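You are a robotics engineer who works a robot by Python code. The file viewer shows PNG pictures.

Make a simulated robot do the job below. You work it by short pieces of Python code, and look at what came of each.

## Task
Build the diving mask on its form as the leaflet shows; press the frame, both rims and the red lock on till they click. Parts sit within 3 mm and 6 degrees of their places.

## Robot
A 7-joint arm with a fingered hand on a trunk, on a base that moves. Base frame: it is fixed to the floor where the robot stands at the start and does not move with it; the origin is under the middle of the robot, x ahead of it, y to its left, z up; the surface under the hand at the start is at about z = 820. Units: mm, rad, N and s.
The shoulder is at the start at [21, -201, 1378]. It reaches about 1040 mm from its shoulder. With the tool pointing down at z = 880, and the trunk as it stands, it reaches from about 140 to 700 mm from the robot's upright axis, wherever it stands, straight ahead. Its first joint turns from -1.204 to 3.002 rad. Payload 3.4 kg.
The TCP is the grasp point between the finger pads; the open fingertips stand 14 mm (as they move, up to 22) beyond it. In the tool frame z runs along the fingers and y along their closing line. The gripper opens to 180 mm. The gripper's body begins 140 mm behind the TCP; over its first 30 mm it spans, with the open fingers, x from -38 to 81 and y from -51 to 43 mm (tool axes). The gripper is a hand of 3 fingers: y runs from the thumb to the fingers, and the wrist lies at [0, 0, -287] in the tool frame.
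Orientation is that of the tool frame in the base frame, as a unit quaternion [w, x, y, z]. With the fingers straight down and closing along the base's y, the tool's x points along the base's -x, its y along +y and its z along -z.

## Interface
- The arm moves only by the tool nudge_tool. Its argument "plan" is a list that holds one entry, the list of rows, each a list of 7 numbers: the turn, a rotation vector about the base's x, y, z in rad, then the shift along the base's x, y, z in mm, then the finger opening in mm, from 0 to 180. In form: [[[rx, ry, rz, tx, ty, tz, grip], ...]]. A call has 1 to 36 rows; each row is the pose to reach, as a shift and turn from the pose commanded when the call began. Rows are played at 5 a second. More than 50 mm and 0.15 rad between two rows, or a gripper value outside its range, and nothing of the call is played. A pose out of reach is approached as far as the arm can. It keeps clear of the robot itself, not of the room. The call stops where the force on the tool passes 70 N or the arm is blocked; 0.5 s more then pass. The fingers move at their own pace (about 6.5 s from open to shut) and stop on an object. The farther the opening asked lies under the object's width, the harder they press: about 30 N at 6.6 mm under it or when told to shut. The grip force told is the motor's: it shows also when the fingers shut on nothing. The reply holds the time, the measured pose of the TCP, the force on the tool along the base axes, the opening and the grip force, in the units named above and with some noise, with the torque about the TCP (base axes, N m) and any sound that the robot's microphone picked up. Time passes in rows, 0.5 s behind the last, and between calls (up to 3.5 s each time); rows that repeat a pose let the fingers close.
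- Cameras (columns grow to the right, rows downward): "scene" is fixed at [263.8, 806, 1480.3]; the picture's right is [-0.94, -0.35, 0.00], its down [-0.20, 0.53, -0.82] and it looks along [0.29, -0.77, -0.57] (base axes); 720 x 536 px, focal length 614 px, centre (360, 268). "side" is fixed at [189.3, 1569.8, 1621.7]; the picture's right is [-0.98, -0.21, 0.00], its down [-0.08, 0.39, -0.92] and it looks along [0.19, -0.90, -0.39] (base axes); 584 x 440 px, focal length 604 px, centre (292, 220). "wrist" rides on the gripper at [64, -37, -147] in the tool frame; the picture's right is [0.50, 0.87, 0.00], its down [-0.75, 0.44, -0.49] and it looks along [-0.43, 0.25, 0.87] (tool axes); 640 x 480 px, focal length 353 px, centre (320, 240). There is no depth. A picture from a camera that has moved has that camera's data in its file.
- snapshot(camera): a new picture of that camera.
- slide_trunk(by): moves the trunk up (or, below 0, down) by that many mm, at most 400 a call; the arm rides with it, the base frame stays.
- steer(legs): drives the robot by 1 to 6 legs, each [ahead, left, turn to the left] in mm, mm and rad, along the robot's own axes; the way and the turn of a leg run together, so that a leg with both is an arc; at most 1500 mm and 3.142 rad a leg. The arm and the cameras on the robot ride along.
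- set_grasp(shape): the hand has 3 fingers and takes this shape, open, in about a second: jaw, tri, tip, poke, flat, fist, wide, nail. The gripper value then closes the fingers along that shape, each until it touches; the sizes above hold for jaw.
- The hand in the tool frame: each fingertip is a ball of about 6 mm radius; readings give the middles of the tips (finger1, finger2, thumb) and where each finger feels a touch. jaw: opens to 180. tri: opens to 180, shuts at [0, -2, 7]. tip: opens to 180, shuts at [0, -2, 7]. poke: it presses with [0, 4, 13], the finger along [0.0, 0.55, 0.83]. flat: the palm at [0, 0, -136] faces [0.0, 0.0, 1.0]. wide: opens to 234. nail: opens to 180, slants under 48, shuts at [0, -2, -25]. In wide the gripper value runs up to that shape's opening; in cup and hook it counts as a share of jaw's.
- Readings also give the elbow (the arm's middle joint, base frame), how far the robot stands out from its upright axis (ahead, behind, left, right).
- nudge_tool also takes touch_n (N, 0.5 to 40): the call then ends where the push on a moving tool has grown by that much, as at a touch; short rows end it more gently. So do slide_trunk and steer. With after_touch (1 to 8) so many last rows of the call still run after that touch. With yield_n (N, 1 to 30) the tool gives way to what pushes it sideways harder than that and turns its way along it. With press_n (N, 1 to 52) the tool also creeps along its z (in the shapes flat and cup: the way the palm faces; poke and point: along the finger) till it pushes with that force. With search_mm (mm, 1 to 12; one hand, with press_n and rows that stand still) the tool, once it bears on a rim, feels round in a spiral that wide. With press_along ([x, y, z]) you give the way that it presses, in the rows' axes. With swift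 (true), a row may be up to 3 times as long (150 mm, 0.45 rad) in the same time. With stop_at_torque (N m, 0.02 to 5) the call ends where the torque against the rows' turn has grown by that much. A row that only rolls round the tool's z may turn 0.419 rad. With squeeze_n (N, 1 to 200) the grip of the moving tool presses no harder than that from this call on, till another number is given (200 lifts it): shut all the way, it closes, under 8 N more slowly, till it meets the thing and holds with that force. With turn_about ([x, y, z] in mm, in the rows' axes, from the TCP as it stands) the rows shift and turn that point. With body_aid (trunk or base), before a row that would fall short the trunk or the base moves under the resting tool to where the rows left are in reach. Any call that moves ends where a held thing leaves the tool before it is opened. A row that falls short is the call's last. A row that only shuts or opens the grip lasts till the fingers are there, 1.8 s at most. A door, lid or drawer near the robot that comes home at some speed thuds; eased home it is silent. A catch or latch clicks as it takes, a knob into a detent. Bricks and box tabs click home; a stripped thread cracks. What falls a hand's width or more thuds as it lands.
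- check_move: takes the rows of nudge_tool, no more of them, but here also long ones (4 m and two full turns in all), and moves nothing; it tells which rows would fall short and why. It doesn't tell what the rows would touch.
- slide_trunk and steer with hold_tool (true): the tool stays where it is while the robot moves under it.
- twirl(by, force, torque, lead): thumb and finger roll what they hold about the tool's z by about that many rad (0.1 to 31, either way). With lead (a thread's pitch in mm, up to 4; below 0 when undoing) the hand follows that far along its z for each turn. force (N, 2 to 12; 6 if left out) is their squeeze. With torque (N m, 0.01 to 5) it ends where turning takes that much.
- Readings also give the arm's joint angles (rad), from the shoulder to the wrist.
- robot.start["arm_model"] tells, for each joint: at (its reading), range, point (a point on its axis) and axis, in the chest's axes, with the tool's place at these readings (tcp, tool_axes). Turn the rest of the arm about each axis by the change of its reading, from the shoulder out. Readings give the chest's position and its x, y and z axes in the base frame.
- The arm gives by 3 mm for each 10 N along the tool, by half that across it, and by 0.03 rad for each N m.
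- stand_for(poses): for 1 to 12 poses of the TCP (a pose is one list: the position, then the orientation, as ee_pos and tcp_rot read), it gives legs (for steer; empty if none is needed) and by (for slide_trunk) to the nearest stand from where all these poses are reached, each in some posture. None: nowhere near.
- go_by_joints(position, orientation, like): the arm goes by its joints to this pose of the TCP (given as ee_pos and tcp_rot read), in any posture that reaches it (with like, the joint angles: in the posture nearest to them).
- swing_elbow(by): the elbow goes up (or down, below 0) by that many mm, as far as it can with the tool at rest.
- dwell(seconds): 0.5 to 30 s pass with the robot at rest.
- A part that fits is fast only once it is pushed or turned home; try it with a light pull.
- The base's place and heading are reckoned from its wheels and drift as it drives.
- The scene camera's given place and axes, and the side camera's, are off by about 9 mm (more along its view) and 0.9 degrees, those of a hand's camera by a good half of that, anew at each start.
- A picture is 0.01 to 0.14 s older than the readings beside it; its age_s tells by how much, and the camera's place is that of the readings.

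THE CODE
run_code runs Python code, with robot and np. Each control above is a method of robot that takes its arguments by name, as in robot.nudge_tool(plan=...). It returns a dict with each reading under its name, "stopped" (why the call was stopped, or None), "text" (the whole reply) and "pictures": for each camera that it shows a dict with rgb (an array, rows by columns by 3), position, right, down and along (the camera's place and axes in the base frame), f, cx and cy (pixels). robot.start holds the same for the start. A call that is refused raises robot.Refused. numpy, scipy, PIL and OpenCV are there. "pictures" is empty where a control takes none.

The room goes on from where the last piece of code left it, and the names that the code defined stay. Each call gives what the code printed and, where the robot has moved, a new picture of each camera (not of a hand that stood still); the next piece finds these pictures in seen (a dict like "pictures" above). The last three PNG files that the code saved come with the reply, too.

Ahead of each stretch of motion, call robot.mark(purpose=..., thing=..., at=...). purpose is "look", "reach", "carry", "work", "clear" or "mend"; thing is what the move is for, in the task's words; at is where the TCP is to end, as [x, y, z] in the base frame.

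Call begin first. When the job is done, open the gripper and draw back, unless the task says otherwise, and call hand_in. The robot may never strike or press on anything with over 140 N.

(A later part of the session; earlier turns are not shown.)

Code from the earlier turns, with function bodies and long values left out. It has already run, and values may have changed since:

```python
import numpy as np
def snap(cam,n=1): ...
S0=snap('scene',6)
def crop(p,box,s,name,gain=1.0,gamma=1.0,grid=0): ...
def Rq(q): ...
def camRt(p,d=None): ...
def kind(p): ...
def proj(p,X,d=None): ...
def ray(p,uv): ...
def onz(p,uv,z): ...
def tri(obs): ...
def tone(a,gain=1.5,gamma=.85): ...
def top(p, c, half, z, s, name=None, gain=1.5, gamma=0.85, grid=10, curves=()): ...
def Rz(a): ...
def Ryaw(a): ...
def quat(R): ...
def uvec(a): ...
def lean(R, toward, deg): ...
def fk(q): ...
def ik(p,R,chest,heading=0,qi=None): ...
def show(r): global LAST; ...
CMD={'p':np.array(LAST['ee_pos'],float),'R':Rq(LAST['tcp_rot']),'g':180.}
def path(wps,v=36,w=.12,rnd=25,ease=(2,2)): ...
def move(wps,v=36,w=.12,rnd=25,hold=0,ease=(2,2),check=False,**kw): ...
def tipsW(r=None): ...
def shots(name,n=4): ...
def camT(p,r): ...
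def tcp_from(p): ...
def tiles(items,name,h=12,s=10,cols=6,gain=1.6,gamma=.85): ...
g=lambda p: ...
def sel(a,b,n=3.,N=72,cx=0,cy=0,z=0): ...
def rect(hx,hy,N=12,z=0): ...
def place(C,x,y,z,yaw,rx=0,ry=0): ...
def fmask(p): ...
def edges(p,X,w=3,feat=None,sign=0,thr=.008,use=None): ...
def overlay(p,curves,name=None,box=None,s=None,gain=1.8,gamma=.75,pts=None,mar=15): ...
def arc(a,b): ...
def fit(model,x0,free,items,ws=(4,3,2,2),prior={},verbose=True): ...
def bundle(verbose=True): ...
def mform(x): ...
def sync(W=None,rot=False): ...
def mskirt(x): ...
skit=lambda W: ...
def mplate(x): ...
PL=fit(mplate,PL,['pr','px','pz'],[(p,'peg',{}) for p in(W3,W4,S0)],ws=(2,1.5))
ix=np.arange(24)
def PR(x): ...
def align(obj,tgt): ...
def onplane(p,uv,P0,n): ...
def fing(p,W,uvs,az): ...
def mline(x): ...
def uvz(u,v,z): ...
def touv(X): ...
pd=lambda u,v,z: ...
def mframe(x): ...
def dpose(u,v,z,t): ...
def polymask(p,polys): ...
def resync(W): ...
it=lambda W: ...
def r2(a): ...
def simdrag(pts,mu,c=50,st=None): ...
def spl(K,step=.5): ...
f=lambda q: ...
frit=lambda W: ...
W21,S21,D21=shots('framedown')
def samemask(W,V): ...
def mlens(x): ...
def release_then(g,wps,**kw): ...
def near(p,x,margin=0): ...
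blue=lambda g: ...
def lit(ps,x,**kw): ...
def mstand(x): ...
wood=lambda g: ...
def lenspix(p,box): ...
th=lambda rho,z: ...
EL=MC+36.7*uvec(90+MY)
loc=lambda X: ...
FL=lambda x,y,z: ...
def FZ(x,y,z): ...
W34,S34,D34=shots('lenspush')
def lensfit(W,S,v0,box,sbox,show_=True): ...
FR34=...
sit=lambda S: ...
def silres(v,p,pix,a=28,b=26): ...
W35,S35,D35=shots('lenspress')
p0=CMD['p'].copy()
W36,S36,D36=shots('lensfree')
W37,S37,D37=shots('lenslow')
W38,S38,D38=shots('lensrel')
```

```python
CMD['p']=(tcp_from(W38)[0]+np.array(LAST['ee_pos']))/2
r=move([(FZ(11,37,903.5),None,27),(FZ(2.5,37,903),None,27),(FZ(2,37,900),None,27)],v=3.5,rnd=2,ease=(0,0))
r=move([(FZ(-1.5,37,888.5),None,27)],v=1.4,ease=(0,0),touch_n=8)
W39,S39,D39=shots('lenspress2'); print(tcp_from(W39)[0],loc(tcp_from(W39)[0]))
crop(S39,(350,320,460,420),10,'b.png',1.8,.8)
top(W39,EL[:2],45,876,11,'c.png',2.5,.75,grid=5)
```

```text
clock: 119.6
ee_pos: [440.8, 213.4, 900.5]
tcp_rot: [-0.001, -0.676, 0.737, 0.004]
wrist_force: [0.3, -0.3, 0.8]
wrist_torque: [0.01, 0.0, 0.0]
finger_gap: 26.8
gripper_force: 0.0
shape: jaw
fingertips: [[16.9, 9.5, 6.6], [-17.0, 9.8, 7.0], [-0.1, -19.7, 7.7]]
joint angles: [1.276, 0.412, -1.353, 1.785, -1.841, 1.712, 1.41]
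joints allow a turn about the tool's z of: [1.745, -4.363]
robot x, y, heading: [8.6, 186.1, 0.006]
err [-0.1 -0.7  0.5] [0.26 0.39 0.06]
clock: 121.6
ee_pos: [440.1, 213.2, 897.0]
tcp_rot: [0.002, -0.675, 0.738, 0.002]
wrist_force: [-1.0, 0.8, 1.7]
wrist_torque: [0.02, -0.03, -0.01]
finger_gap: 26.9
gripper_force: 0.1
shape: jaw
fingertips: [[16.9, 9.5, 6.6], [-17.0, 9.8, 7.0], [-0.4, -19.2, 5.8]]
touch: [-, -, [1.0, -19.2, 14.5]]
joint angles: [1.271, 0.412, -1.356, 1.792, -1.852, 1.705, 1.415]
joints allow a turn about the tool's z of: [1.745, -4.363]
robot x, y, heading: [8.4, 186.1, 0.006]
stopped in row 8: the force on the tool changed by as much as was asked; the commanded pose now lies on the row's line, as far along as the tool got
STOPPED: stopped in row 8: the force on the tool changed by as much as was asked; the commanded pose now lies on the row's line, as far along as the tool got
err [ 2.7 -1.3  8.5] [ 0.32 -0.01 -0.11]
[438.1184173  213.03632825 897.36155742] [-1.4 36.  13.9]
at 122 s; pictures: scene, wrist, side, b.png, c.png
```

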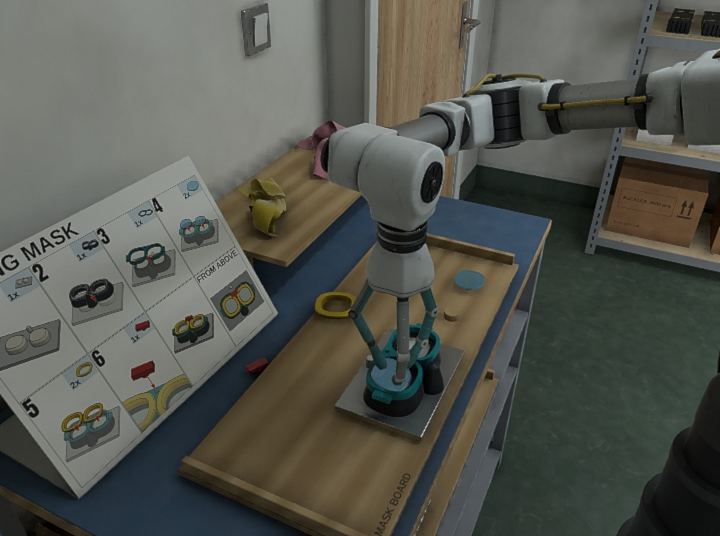

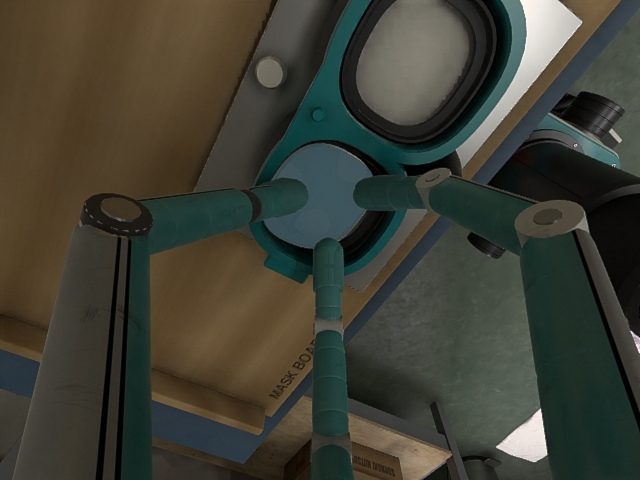

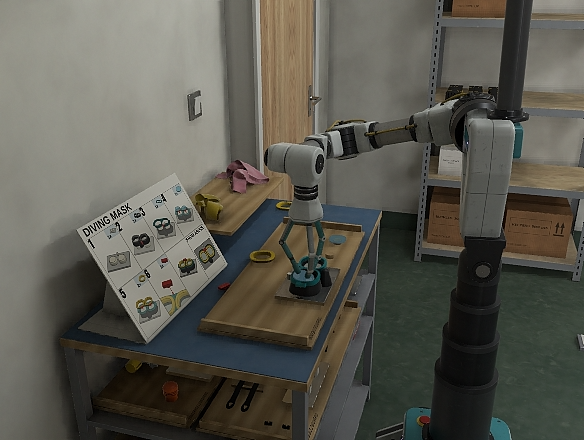

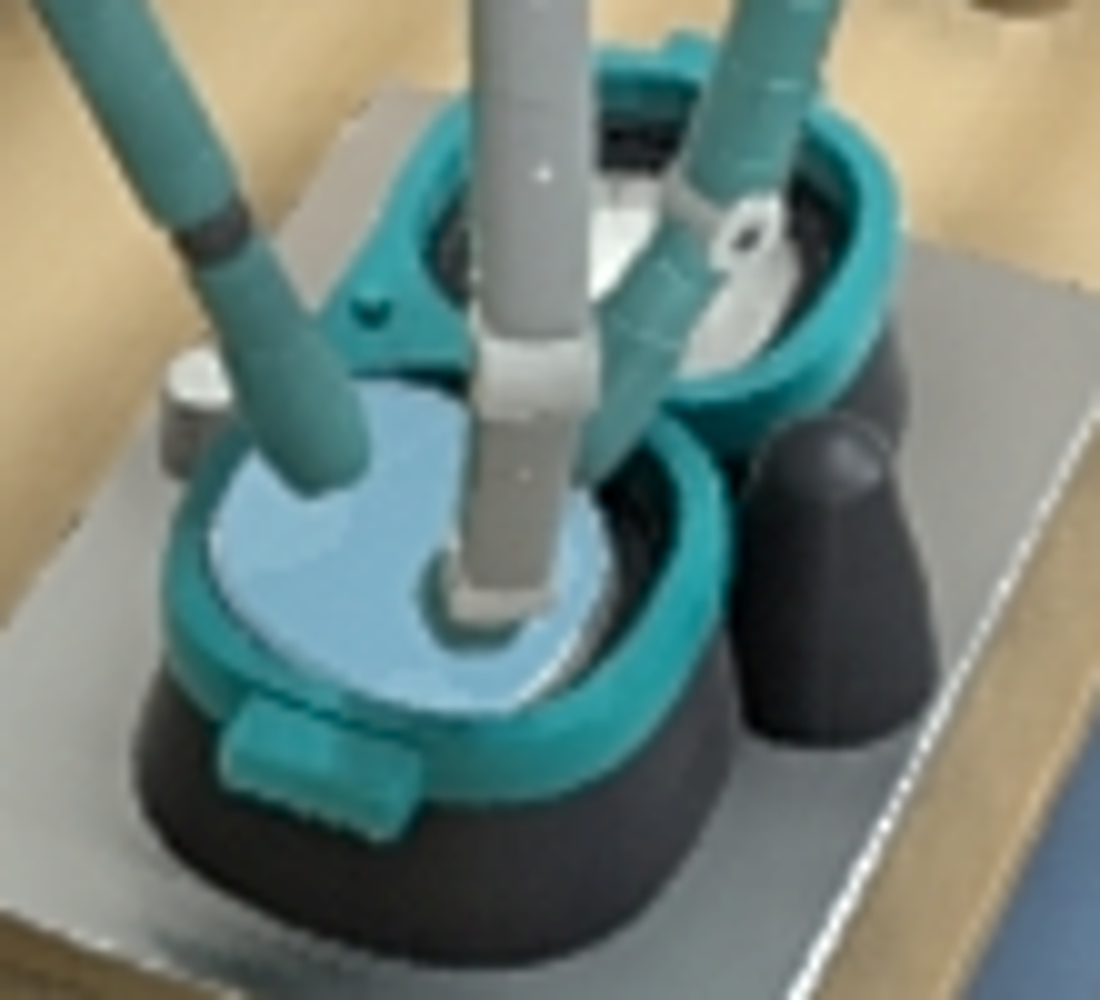

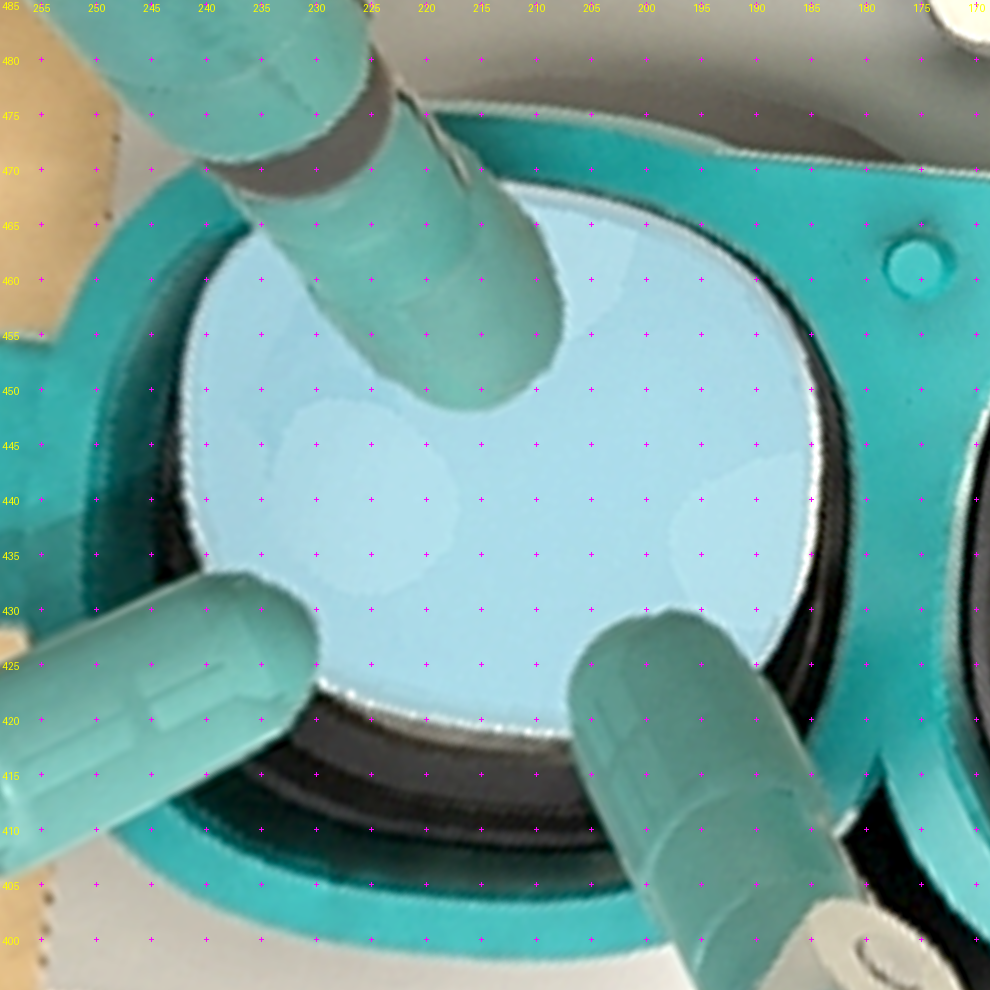

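```python
CMD['R']=Ryaw(85); CMD['p']=(tcp_from(W39)[0]+np.array(LAST['ee_pos']))/2
r=move([(FZ(2,37,900),None,27),(FZ(4,37,899),None,27)],v=2.5,rnd=1,ease=(0,0))
r=move([(None,None,27)],hold=9,press_n=18)
W40,S40,D40=shots('lenspress3'); print(tcp_from(W40)[0],loc(tcp_from(W40)[0]))
crop(S40,(350,320,460,420),10,'b.png',1.8,.8)
top(W40,EL[:2],45,876,11,'c.png',2.5,.75,grid=5)
```

```text
clock: 122.8
ee_pos: [443.4, 215.9, 901.2]
tcp_rot: [0.003, -0.675, 0.737, 0.002]
wrist_force: [-0.8, 0.4, 1.8]
wrist_torque: [-0.05, 0.0, 0.0]
finger_gap: 26.5
gripper_force: 0.1
shape: jaw
fingertips: [[16.9, 9.5, 6.6], [-17.0, 9.8, 7.0], [0.9, -21.1, 7.7]]
touch: [-, -, [-0.6, -22.9, 15.8]]
joint angles: [1.276, 0.408, -1.354, 1.782, -1.848, 1.707, 1.408]
joints allow a turn about the tool's z of: [1.745, -4.363]
robot x, y, heading: [8.6, 186.1, 0.006]
err [0.6 2.  2.2] [ 0.4  -0.1  -0.03]
clock: 125.0
ee_pos: [443.9, 215.6, 893.8]
tcp_rot: [0.006, -0.676, 0.737, 0.0]
wrist_force: [-0.1, -0.9, 16.4]
mean force: [0.05, -0.56, 13.06]
wrist_torque: [-0.13, -0.19, 0.07]
finger_gap: 26.9
gripper_force: 0.0
shape: jaw
fingertips: [[16.9, 9.5, 6.6], [-17.0, 9.8, 7.0], [0.7, -20.1, 6.9]]
touch: [[18.0, 7.8, 14.3], -, [0.9, -21.4, 14.3]]
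joint angles: [1.269, 0.408, -1.361, 1.778, -1.864, 1.695, 1.405]
joints allow a turn about the tool's z of: [1.745, -4.363]
robot x, y, heading: [8.6, 186.1, 0.006]
STOPPED: None
err [ 1.1  1.7 -5.2] [ 0.46 -0.51  0.06]
[442.56883616 215.53572407 893.18509854] [ 2.8 38.9  9.7]
at 125 s; pictures: scene, wrist, side, b.png, c.png
```

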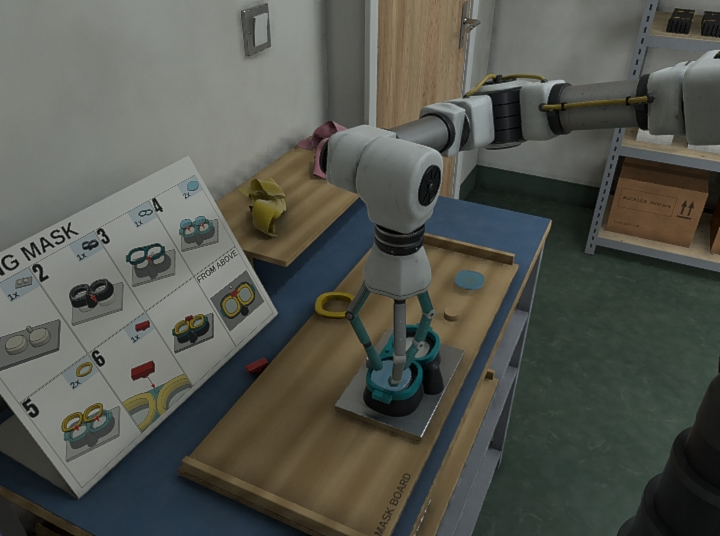

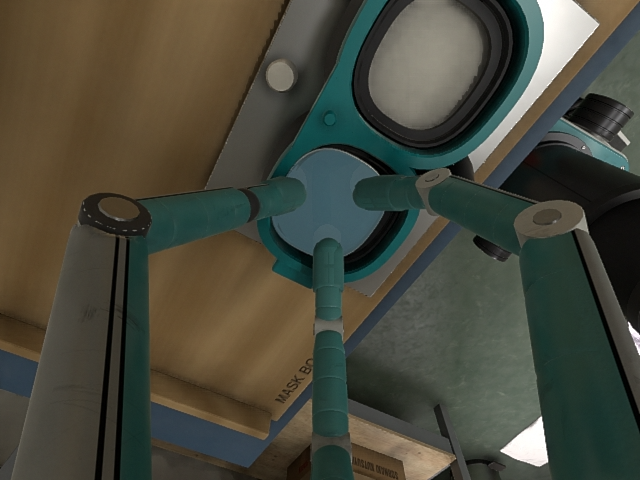

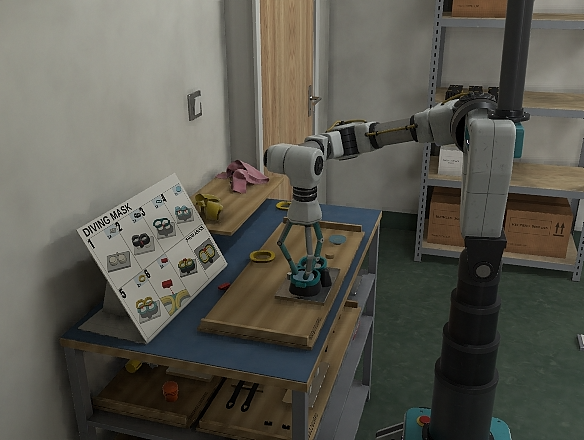

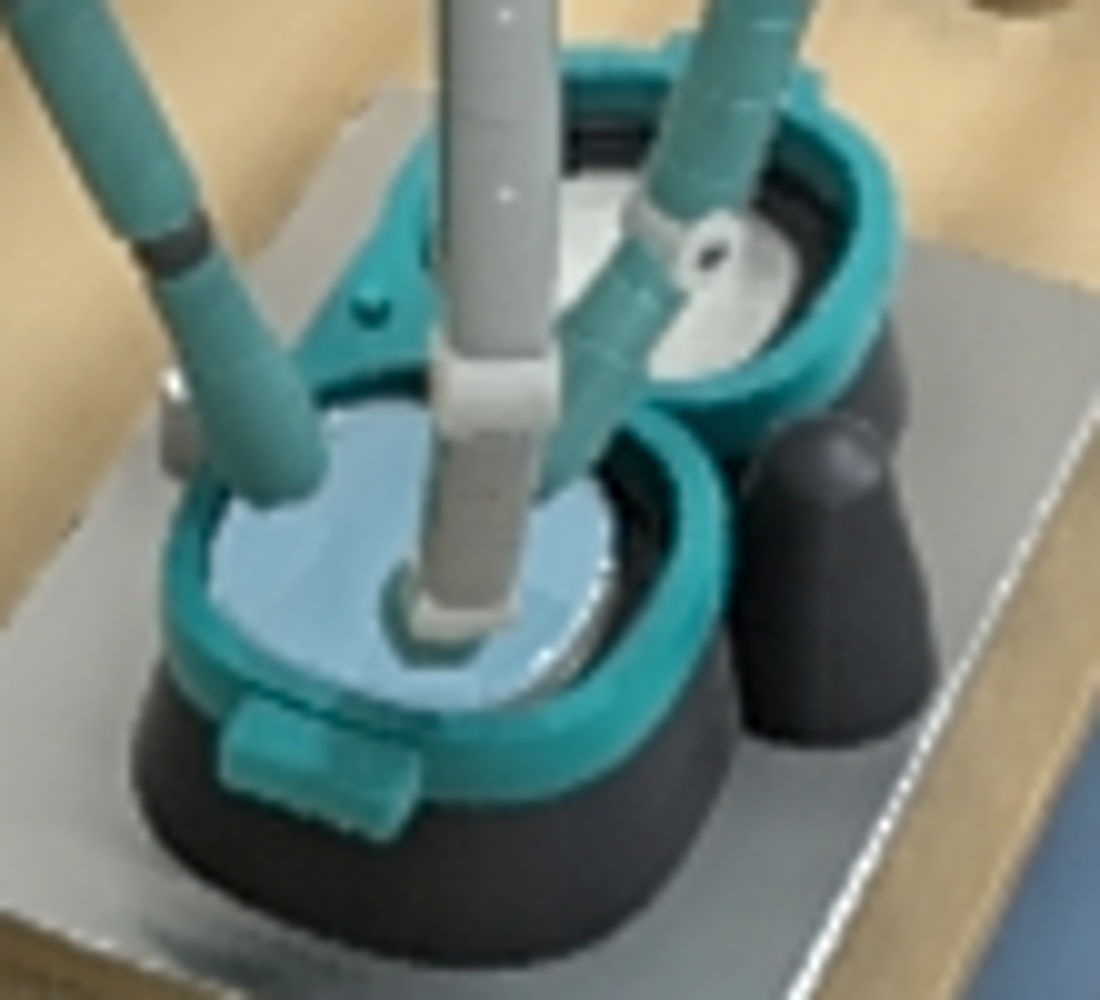

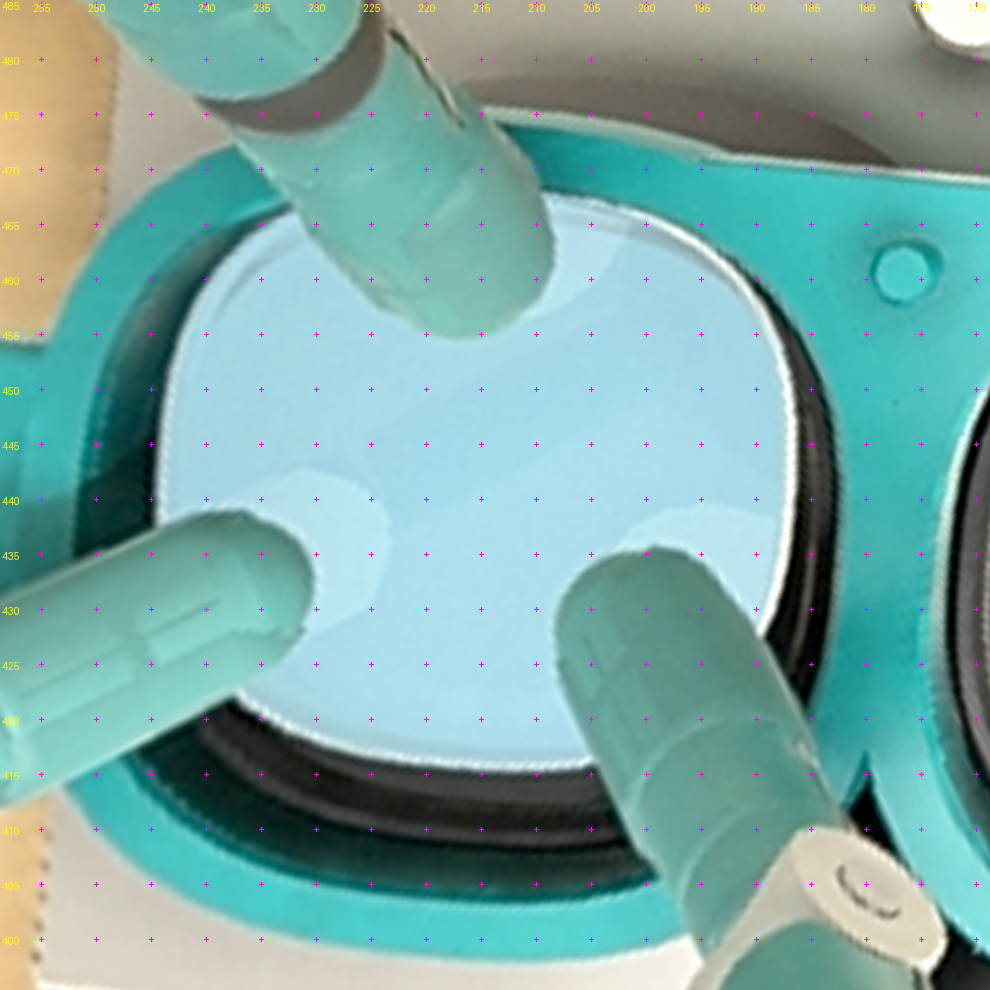

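```python
CMD['R']=Ryaw(85); CMD['p']=(tcp_from(W40)[0]+np.array(LAST['ee_pos']))/2
d=-5*uvec(-5)-2*uvec(85)
rows=[[0,0,0,0,0,0,27]]*2+[[0,0,0,*(d*k/6),27] for k in range(1,7)]
r=robot.nudge_tool(plan=[rows],press_n=3); show(r); CMD['p']=CMD['p']+d; CMD['p'][2]=r['ee_pos'][2]
W41,S41,D41=shots('lensdrag2'); print(tcp_from(W41)[0],loc(tcp_from(W41)[0]))
crop(S41,(350,320,460,420),10,'b.png',1.8,.8)
top(W41,EL[:2],45,876,11,'c.png',2.5,.75,grid=5)
```

```text
clock: 127.3
ee_pos: [439.3, 213.6, 894.3]
tcp_rot: [0.001, -0.676, 0.737, 0.0]
wrist_force: [-0.9, 0.4, 0.6]
wrist_torque: [-0.01, -0.03, 0.0]
finger_gap: 27.7
gripper_force: 0.1
shape: jaw
fingertips: [[16.9, 9.5, 6.6], [-17.0, 9.8, 7.0], [0.7, -20.1, 6.9]]
touch: [-, -, [-1.3, -21.9, 14.3]]
joint angles: [1.267, 0.414, -1.36, 1.796, -1.855, 1.703, 1.417]
joints allow a turn about the tool's z of: [1.745, -4.363]
robot x, y, heading: [8.6, 186.1, 0.006]
[437.90560561 212.826092   893.94444603] [-1.6 35.8 10.4]
at 128 s; pictures: scene, wrist, side, b.png, c.png
```

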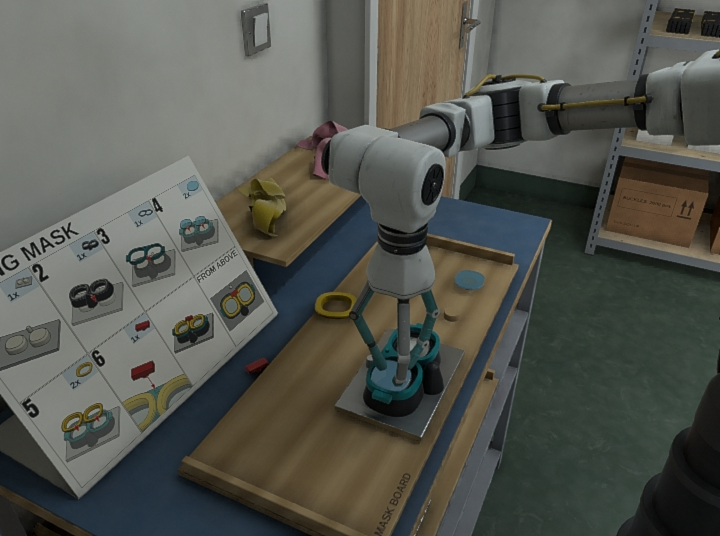

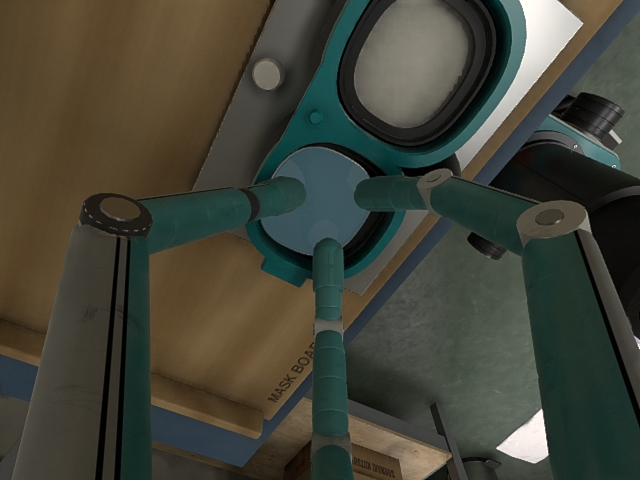

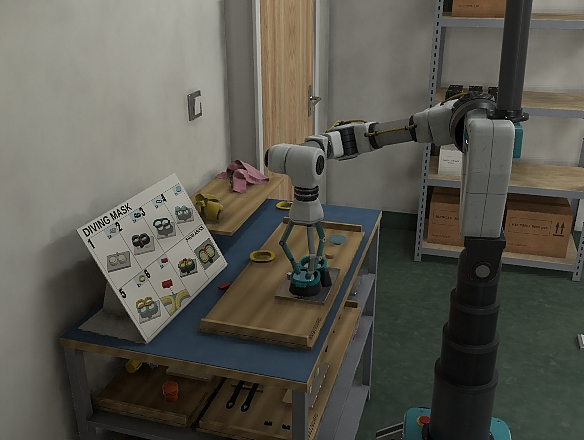

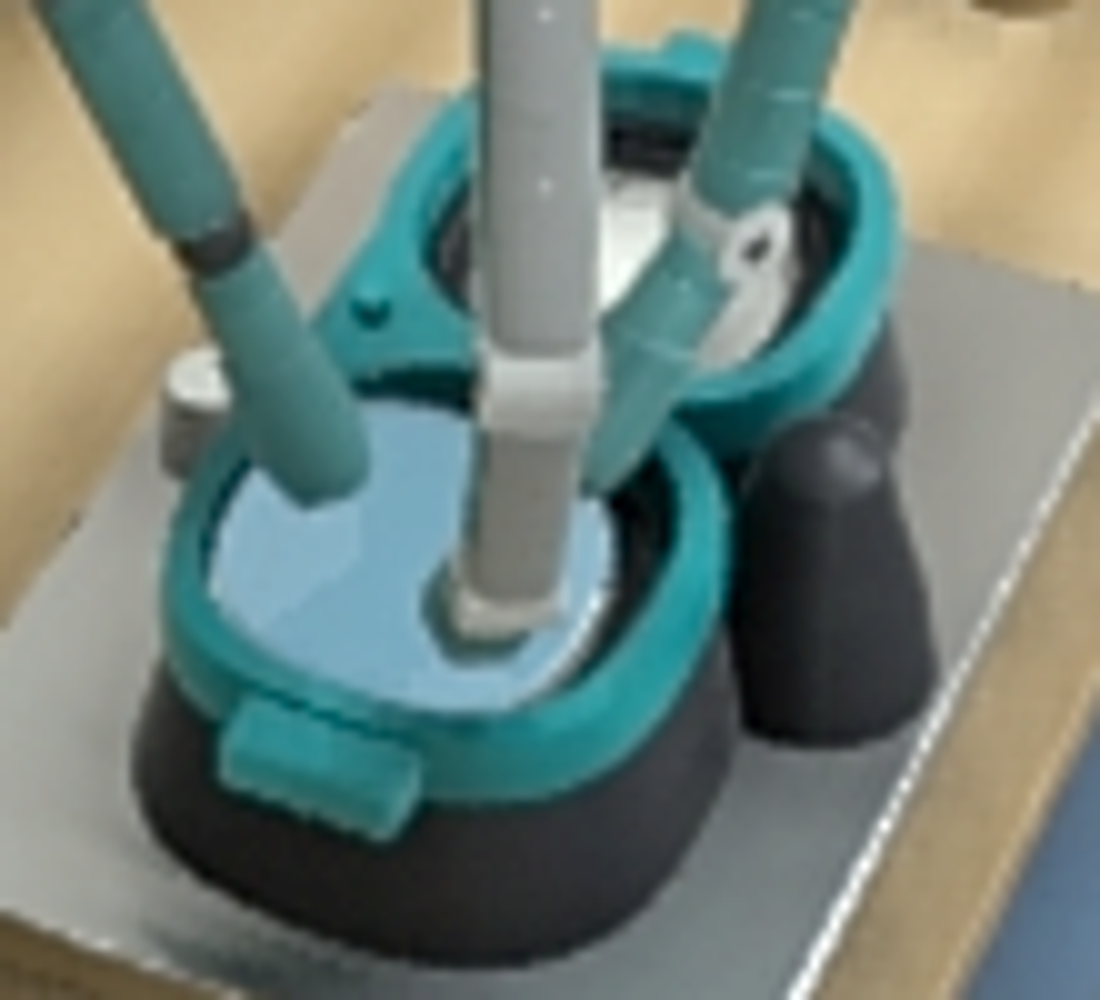

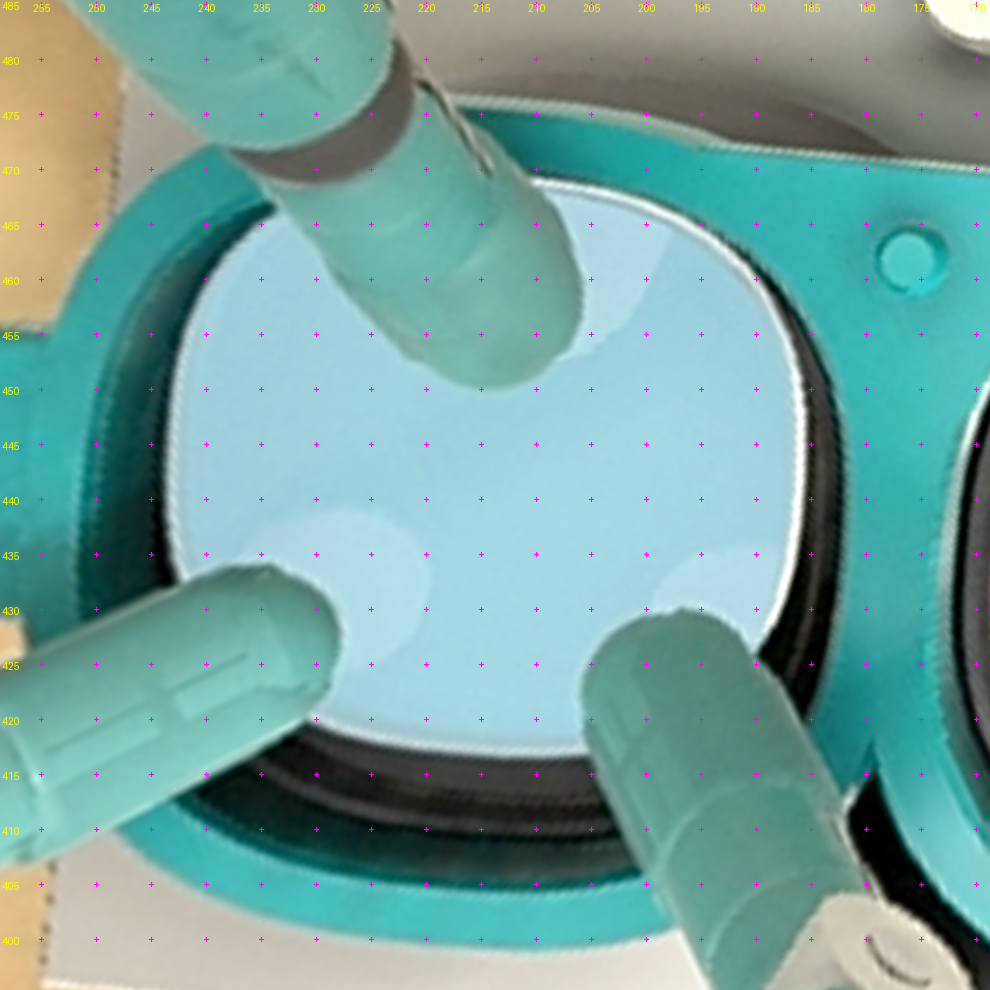

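```python
import inspect
print(CMD)
W,S,D=shots('a')
```

```text
{'p': array([438.0791331 , 214.01125135, 894.3       ]), 'R': array([[-0.08715574, -0.9961947 ,  0.        ],
       [-0.9961947 ,  0.08715574,  0.        ],
       [ 0.        ,  0.        , -1.        ]]), 'g': 27}
at 128 s; pictures: none, as the robot has not moved
```

```python
crop(W,(0,0,640,480),2,'w.png',1.5,.8)
u=proj(S,np.array([436,177,875.]));print(u)
crop(S,(int(u[0])-90,int(u[1])-90,int(u[0])+90,int(u[1])+60),6,'s.png',1.5,.8)
crop(S,(0,0,720,536),2,'s2.png',1.3,.8)
print(LAST['text'])
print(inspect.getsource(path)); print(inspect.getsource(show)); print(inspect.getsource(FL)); print(FR34)
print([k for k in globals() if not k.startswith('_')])
```

```text
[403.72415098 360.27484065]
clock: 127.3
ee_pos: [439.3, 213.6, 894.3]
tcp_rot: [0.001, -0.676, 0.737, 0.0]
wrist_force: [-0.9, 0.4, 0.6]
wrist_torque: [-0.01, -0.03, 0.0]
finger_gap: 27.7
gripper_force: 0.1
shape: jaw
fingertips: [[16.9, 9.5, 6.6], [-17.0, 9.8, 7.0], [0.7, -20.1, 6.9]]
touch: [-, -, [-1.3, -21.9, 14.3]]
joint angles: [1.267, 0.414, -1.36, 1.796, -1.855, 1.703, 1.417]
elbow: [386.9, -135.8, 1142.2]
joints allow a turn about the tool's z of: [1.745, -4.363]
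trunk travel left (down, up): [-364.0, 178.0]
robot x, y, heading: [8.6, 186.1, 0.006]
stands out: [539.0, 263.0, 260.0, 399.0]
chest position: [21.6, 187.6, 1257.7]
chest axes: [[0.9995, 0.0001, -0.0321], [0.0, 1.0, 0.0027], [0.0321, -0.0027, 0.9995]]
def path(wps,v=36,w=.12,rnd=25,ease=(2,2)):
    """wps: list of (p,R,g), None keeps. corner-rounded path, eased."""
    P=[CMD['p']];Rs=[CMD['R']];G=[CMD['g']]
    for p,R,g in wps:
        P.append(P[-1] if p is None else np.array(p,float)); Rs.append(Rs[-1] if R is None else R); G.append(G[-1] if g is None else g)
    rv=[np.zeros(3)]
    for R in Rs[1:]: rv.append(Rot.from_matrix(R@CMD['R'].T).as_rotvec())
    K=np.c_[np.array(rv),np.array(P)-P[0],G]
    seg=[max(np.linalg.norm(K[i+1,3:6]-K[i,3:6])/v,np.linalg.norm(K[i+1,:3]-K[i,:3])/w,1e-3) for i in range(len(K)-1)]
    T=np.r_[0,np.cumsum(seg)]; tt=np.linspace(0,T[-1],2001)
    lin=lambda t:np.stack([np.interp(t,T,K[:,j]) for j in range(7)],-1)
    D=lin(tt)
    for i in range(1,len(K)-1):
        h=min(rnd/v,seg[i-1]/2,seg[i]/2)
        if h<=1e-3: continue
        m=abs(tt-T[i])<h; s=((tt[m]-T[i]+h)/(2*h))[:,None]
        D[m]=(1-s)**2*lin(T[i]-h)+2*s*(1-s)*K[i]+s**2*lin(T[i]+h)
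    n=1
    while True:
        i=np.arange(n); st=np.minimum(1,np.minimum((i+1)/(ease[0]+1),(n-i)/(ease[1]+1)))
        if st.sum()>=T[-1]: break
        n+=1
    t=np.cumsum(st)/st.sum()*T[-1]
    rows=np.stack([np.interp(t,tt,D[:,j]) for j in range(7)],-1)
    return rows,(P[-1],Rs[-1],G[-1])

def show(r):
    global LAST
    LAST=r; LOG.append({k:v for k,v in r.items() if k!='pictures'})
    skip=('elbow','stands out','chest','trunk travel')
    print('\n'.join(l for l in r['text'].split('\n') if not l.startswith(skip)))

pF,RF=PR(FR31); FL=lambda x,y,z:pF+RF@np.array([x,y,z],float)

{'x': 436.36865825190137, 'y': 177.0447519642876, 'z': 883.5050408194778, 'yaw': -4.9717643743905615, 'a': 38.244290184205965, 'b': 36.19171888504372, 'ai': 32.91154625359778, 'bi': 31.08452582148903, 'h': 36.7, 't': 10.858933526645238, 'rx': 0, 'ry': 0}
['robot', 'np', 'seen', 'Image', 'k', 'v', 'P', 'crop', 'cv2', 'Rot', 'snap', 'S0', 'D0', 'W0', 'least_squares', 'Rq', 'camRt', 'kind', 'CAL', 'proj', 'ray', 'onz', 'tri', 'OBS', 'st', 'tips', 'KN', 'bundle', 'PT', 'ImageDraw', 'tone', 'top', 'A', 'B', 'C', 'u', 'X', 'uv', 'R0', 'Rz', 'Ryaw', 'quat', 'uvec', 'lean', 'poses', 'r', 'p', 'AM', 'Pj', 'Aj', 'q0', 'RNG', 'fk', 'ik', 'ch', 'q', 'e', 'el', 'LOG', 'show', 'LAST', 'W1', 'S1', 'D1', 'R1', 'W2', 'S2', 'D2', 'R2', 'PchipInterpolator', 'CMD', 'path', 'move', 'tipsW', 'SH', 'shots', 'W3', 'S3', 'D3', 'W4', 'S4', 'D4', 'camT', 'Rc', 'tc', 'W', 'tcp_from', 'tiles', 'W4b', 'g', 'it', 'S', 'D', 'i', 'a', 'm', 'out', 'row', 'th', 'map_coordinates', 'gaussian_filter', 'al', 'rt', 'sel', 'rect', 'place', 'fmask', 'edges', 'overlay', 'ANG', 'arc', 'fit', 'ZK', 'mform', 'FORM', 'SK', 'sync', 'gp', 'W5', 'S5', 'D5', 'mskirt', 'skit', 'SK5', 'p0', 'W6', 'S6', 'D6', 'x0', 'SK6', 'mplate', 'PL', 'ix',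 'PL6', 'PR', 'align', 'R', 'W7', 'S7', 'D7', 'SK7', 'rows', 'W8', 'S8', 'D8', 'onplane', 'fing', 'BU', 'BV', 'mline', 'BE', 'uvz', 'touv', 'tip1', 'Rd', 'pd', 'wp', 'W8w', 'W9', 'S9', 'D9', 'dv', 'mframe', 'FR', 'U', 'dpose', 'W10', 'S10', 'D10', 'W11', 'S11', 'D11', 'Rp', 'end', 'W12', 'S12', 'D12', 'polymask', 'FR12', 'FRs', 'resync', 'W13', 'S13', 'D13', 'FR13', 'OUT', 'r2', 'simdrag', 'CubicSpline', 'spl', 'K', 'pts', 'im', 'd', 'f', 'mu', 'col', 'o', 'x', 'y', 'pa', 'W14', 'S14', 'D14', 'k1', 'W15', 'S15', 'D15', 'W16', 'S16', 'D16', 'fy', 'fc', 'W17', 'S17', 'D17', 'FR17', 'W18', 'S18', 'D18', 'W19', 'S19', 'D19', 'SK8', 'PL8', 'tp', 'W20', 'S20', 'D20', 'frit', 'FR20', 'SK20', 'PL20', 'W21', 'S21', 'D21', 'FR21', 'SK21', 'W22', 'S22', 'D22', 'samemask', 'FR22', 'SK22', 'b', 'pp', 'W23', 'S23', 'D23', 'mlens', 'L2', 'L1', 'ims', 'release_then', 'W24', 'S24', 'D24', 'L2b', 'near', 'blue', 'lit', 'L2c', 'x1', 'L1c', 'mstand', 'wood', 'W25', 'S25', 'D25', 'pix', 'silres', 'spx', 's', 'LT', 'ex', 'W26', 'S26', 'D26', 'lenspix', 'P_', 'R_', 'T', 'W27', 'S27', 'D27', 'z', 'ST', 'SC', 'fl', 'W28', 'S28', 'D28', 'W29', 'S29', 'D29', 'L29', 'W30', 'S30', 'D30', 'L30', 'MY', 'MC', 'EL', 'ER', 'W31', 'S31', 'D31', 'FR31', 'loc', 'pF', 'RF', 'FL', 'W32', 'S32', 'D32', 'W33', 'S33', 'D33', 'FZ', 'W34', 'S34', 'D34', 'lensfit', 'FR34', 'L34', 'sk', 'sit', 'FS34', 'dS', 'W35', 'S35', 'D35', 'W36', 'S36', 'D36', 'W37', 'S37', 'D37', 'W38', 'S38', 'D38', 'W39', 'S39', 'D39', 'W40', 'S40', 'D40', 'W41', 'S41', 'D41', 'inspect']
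at 128 s; pictures: w.png, s.png, s2.png
```

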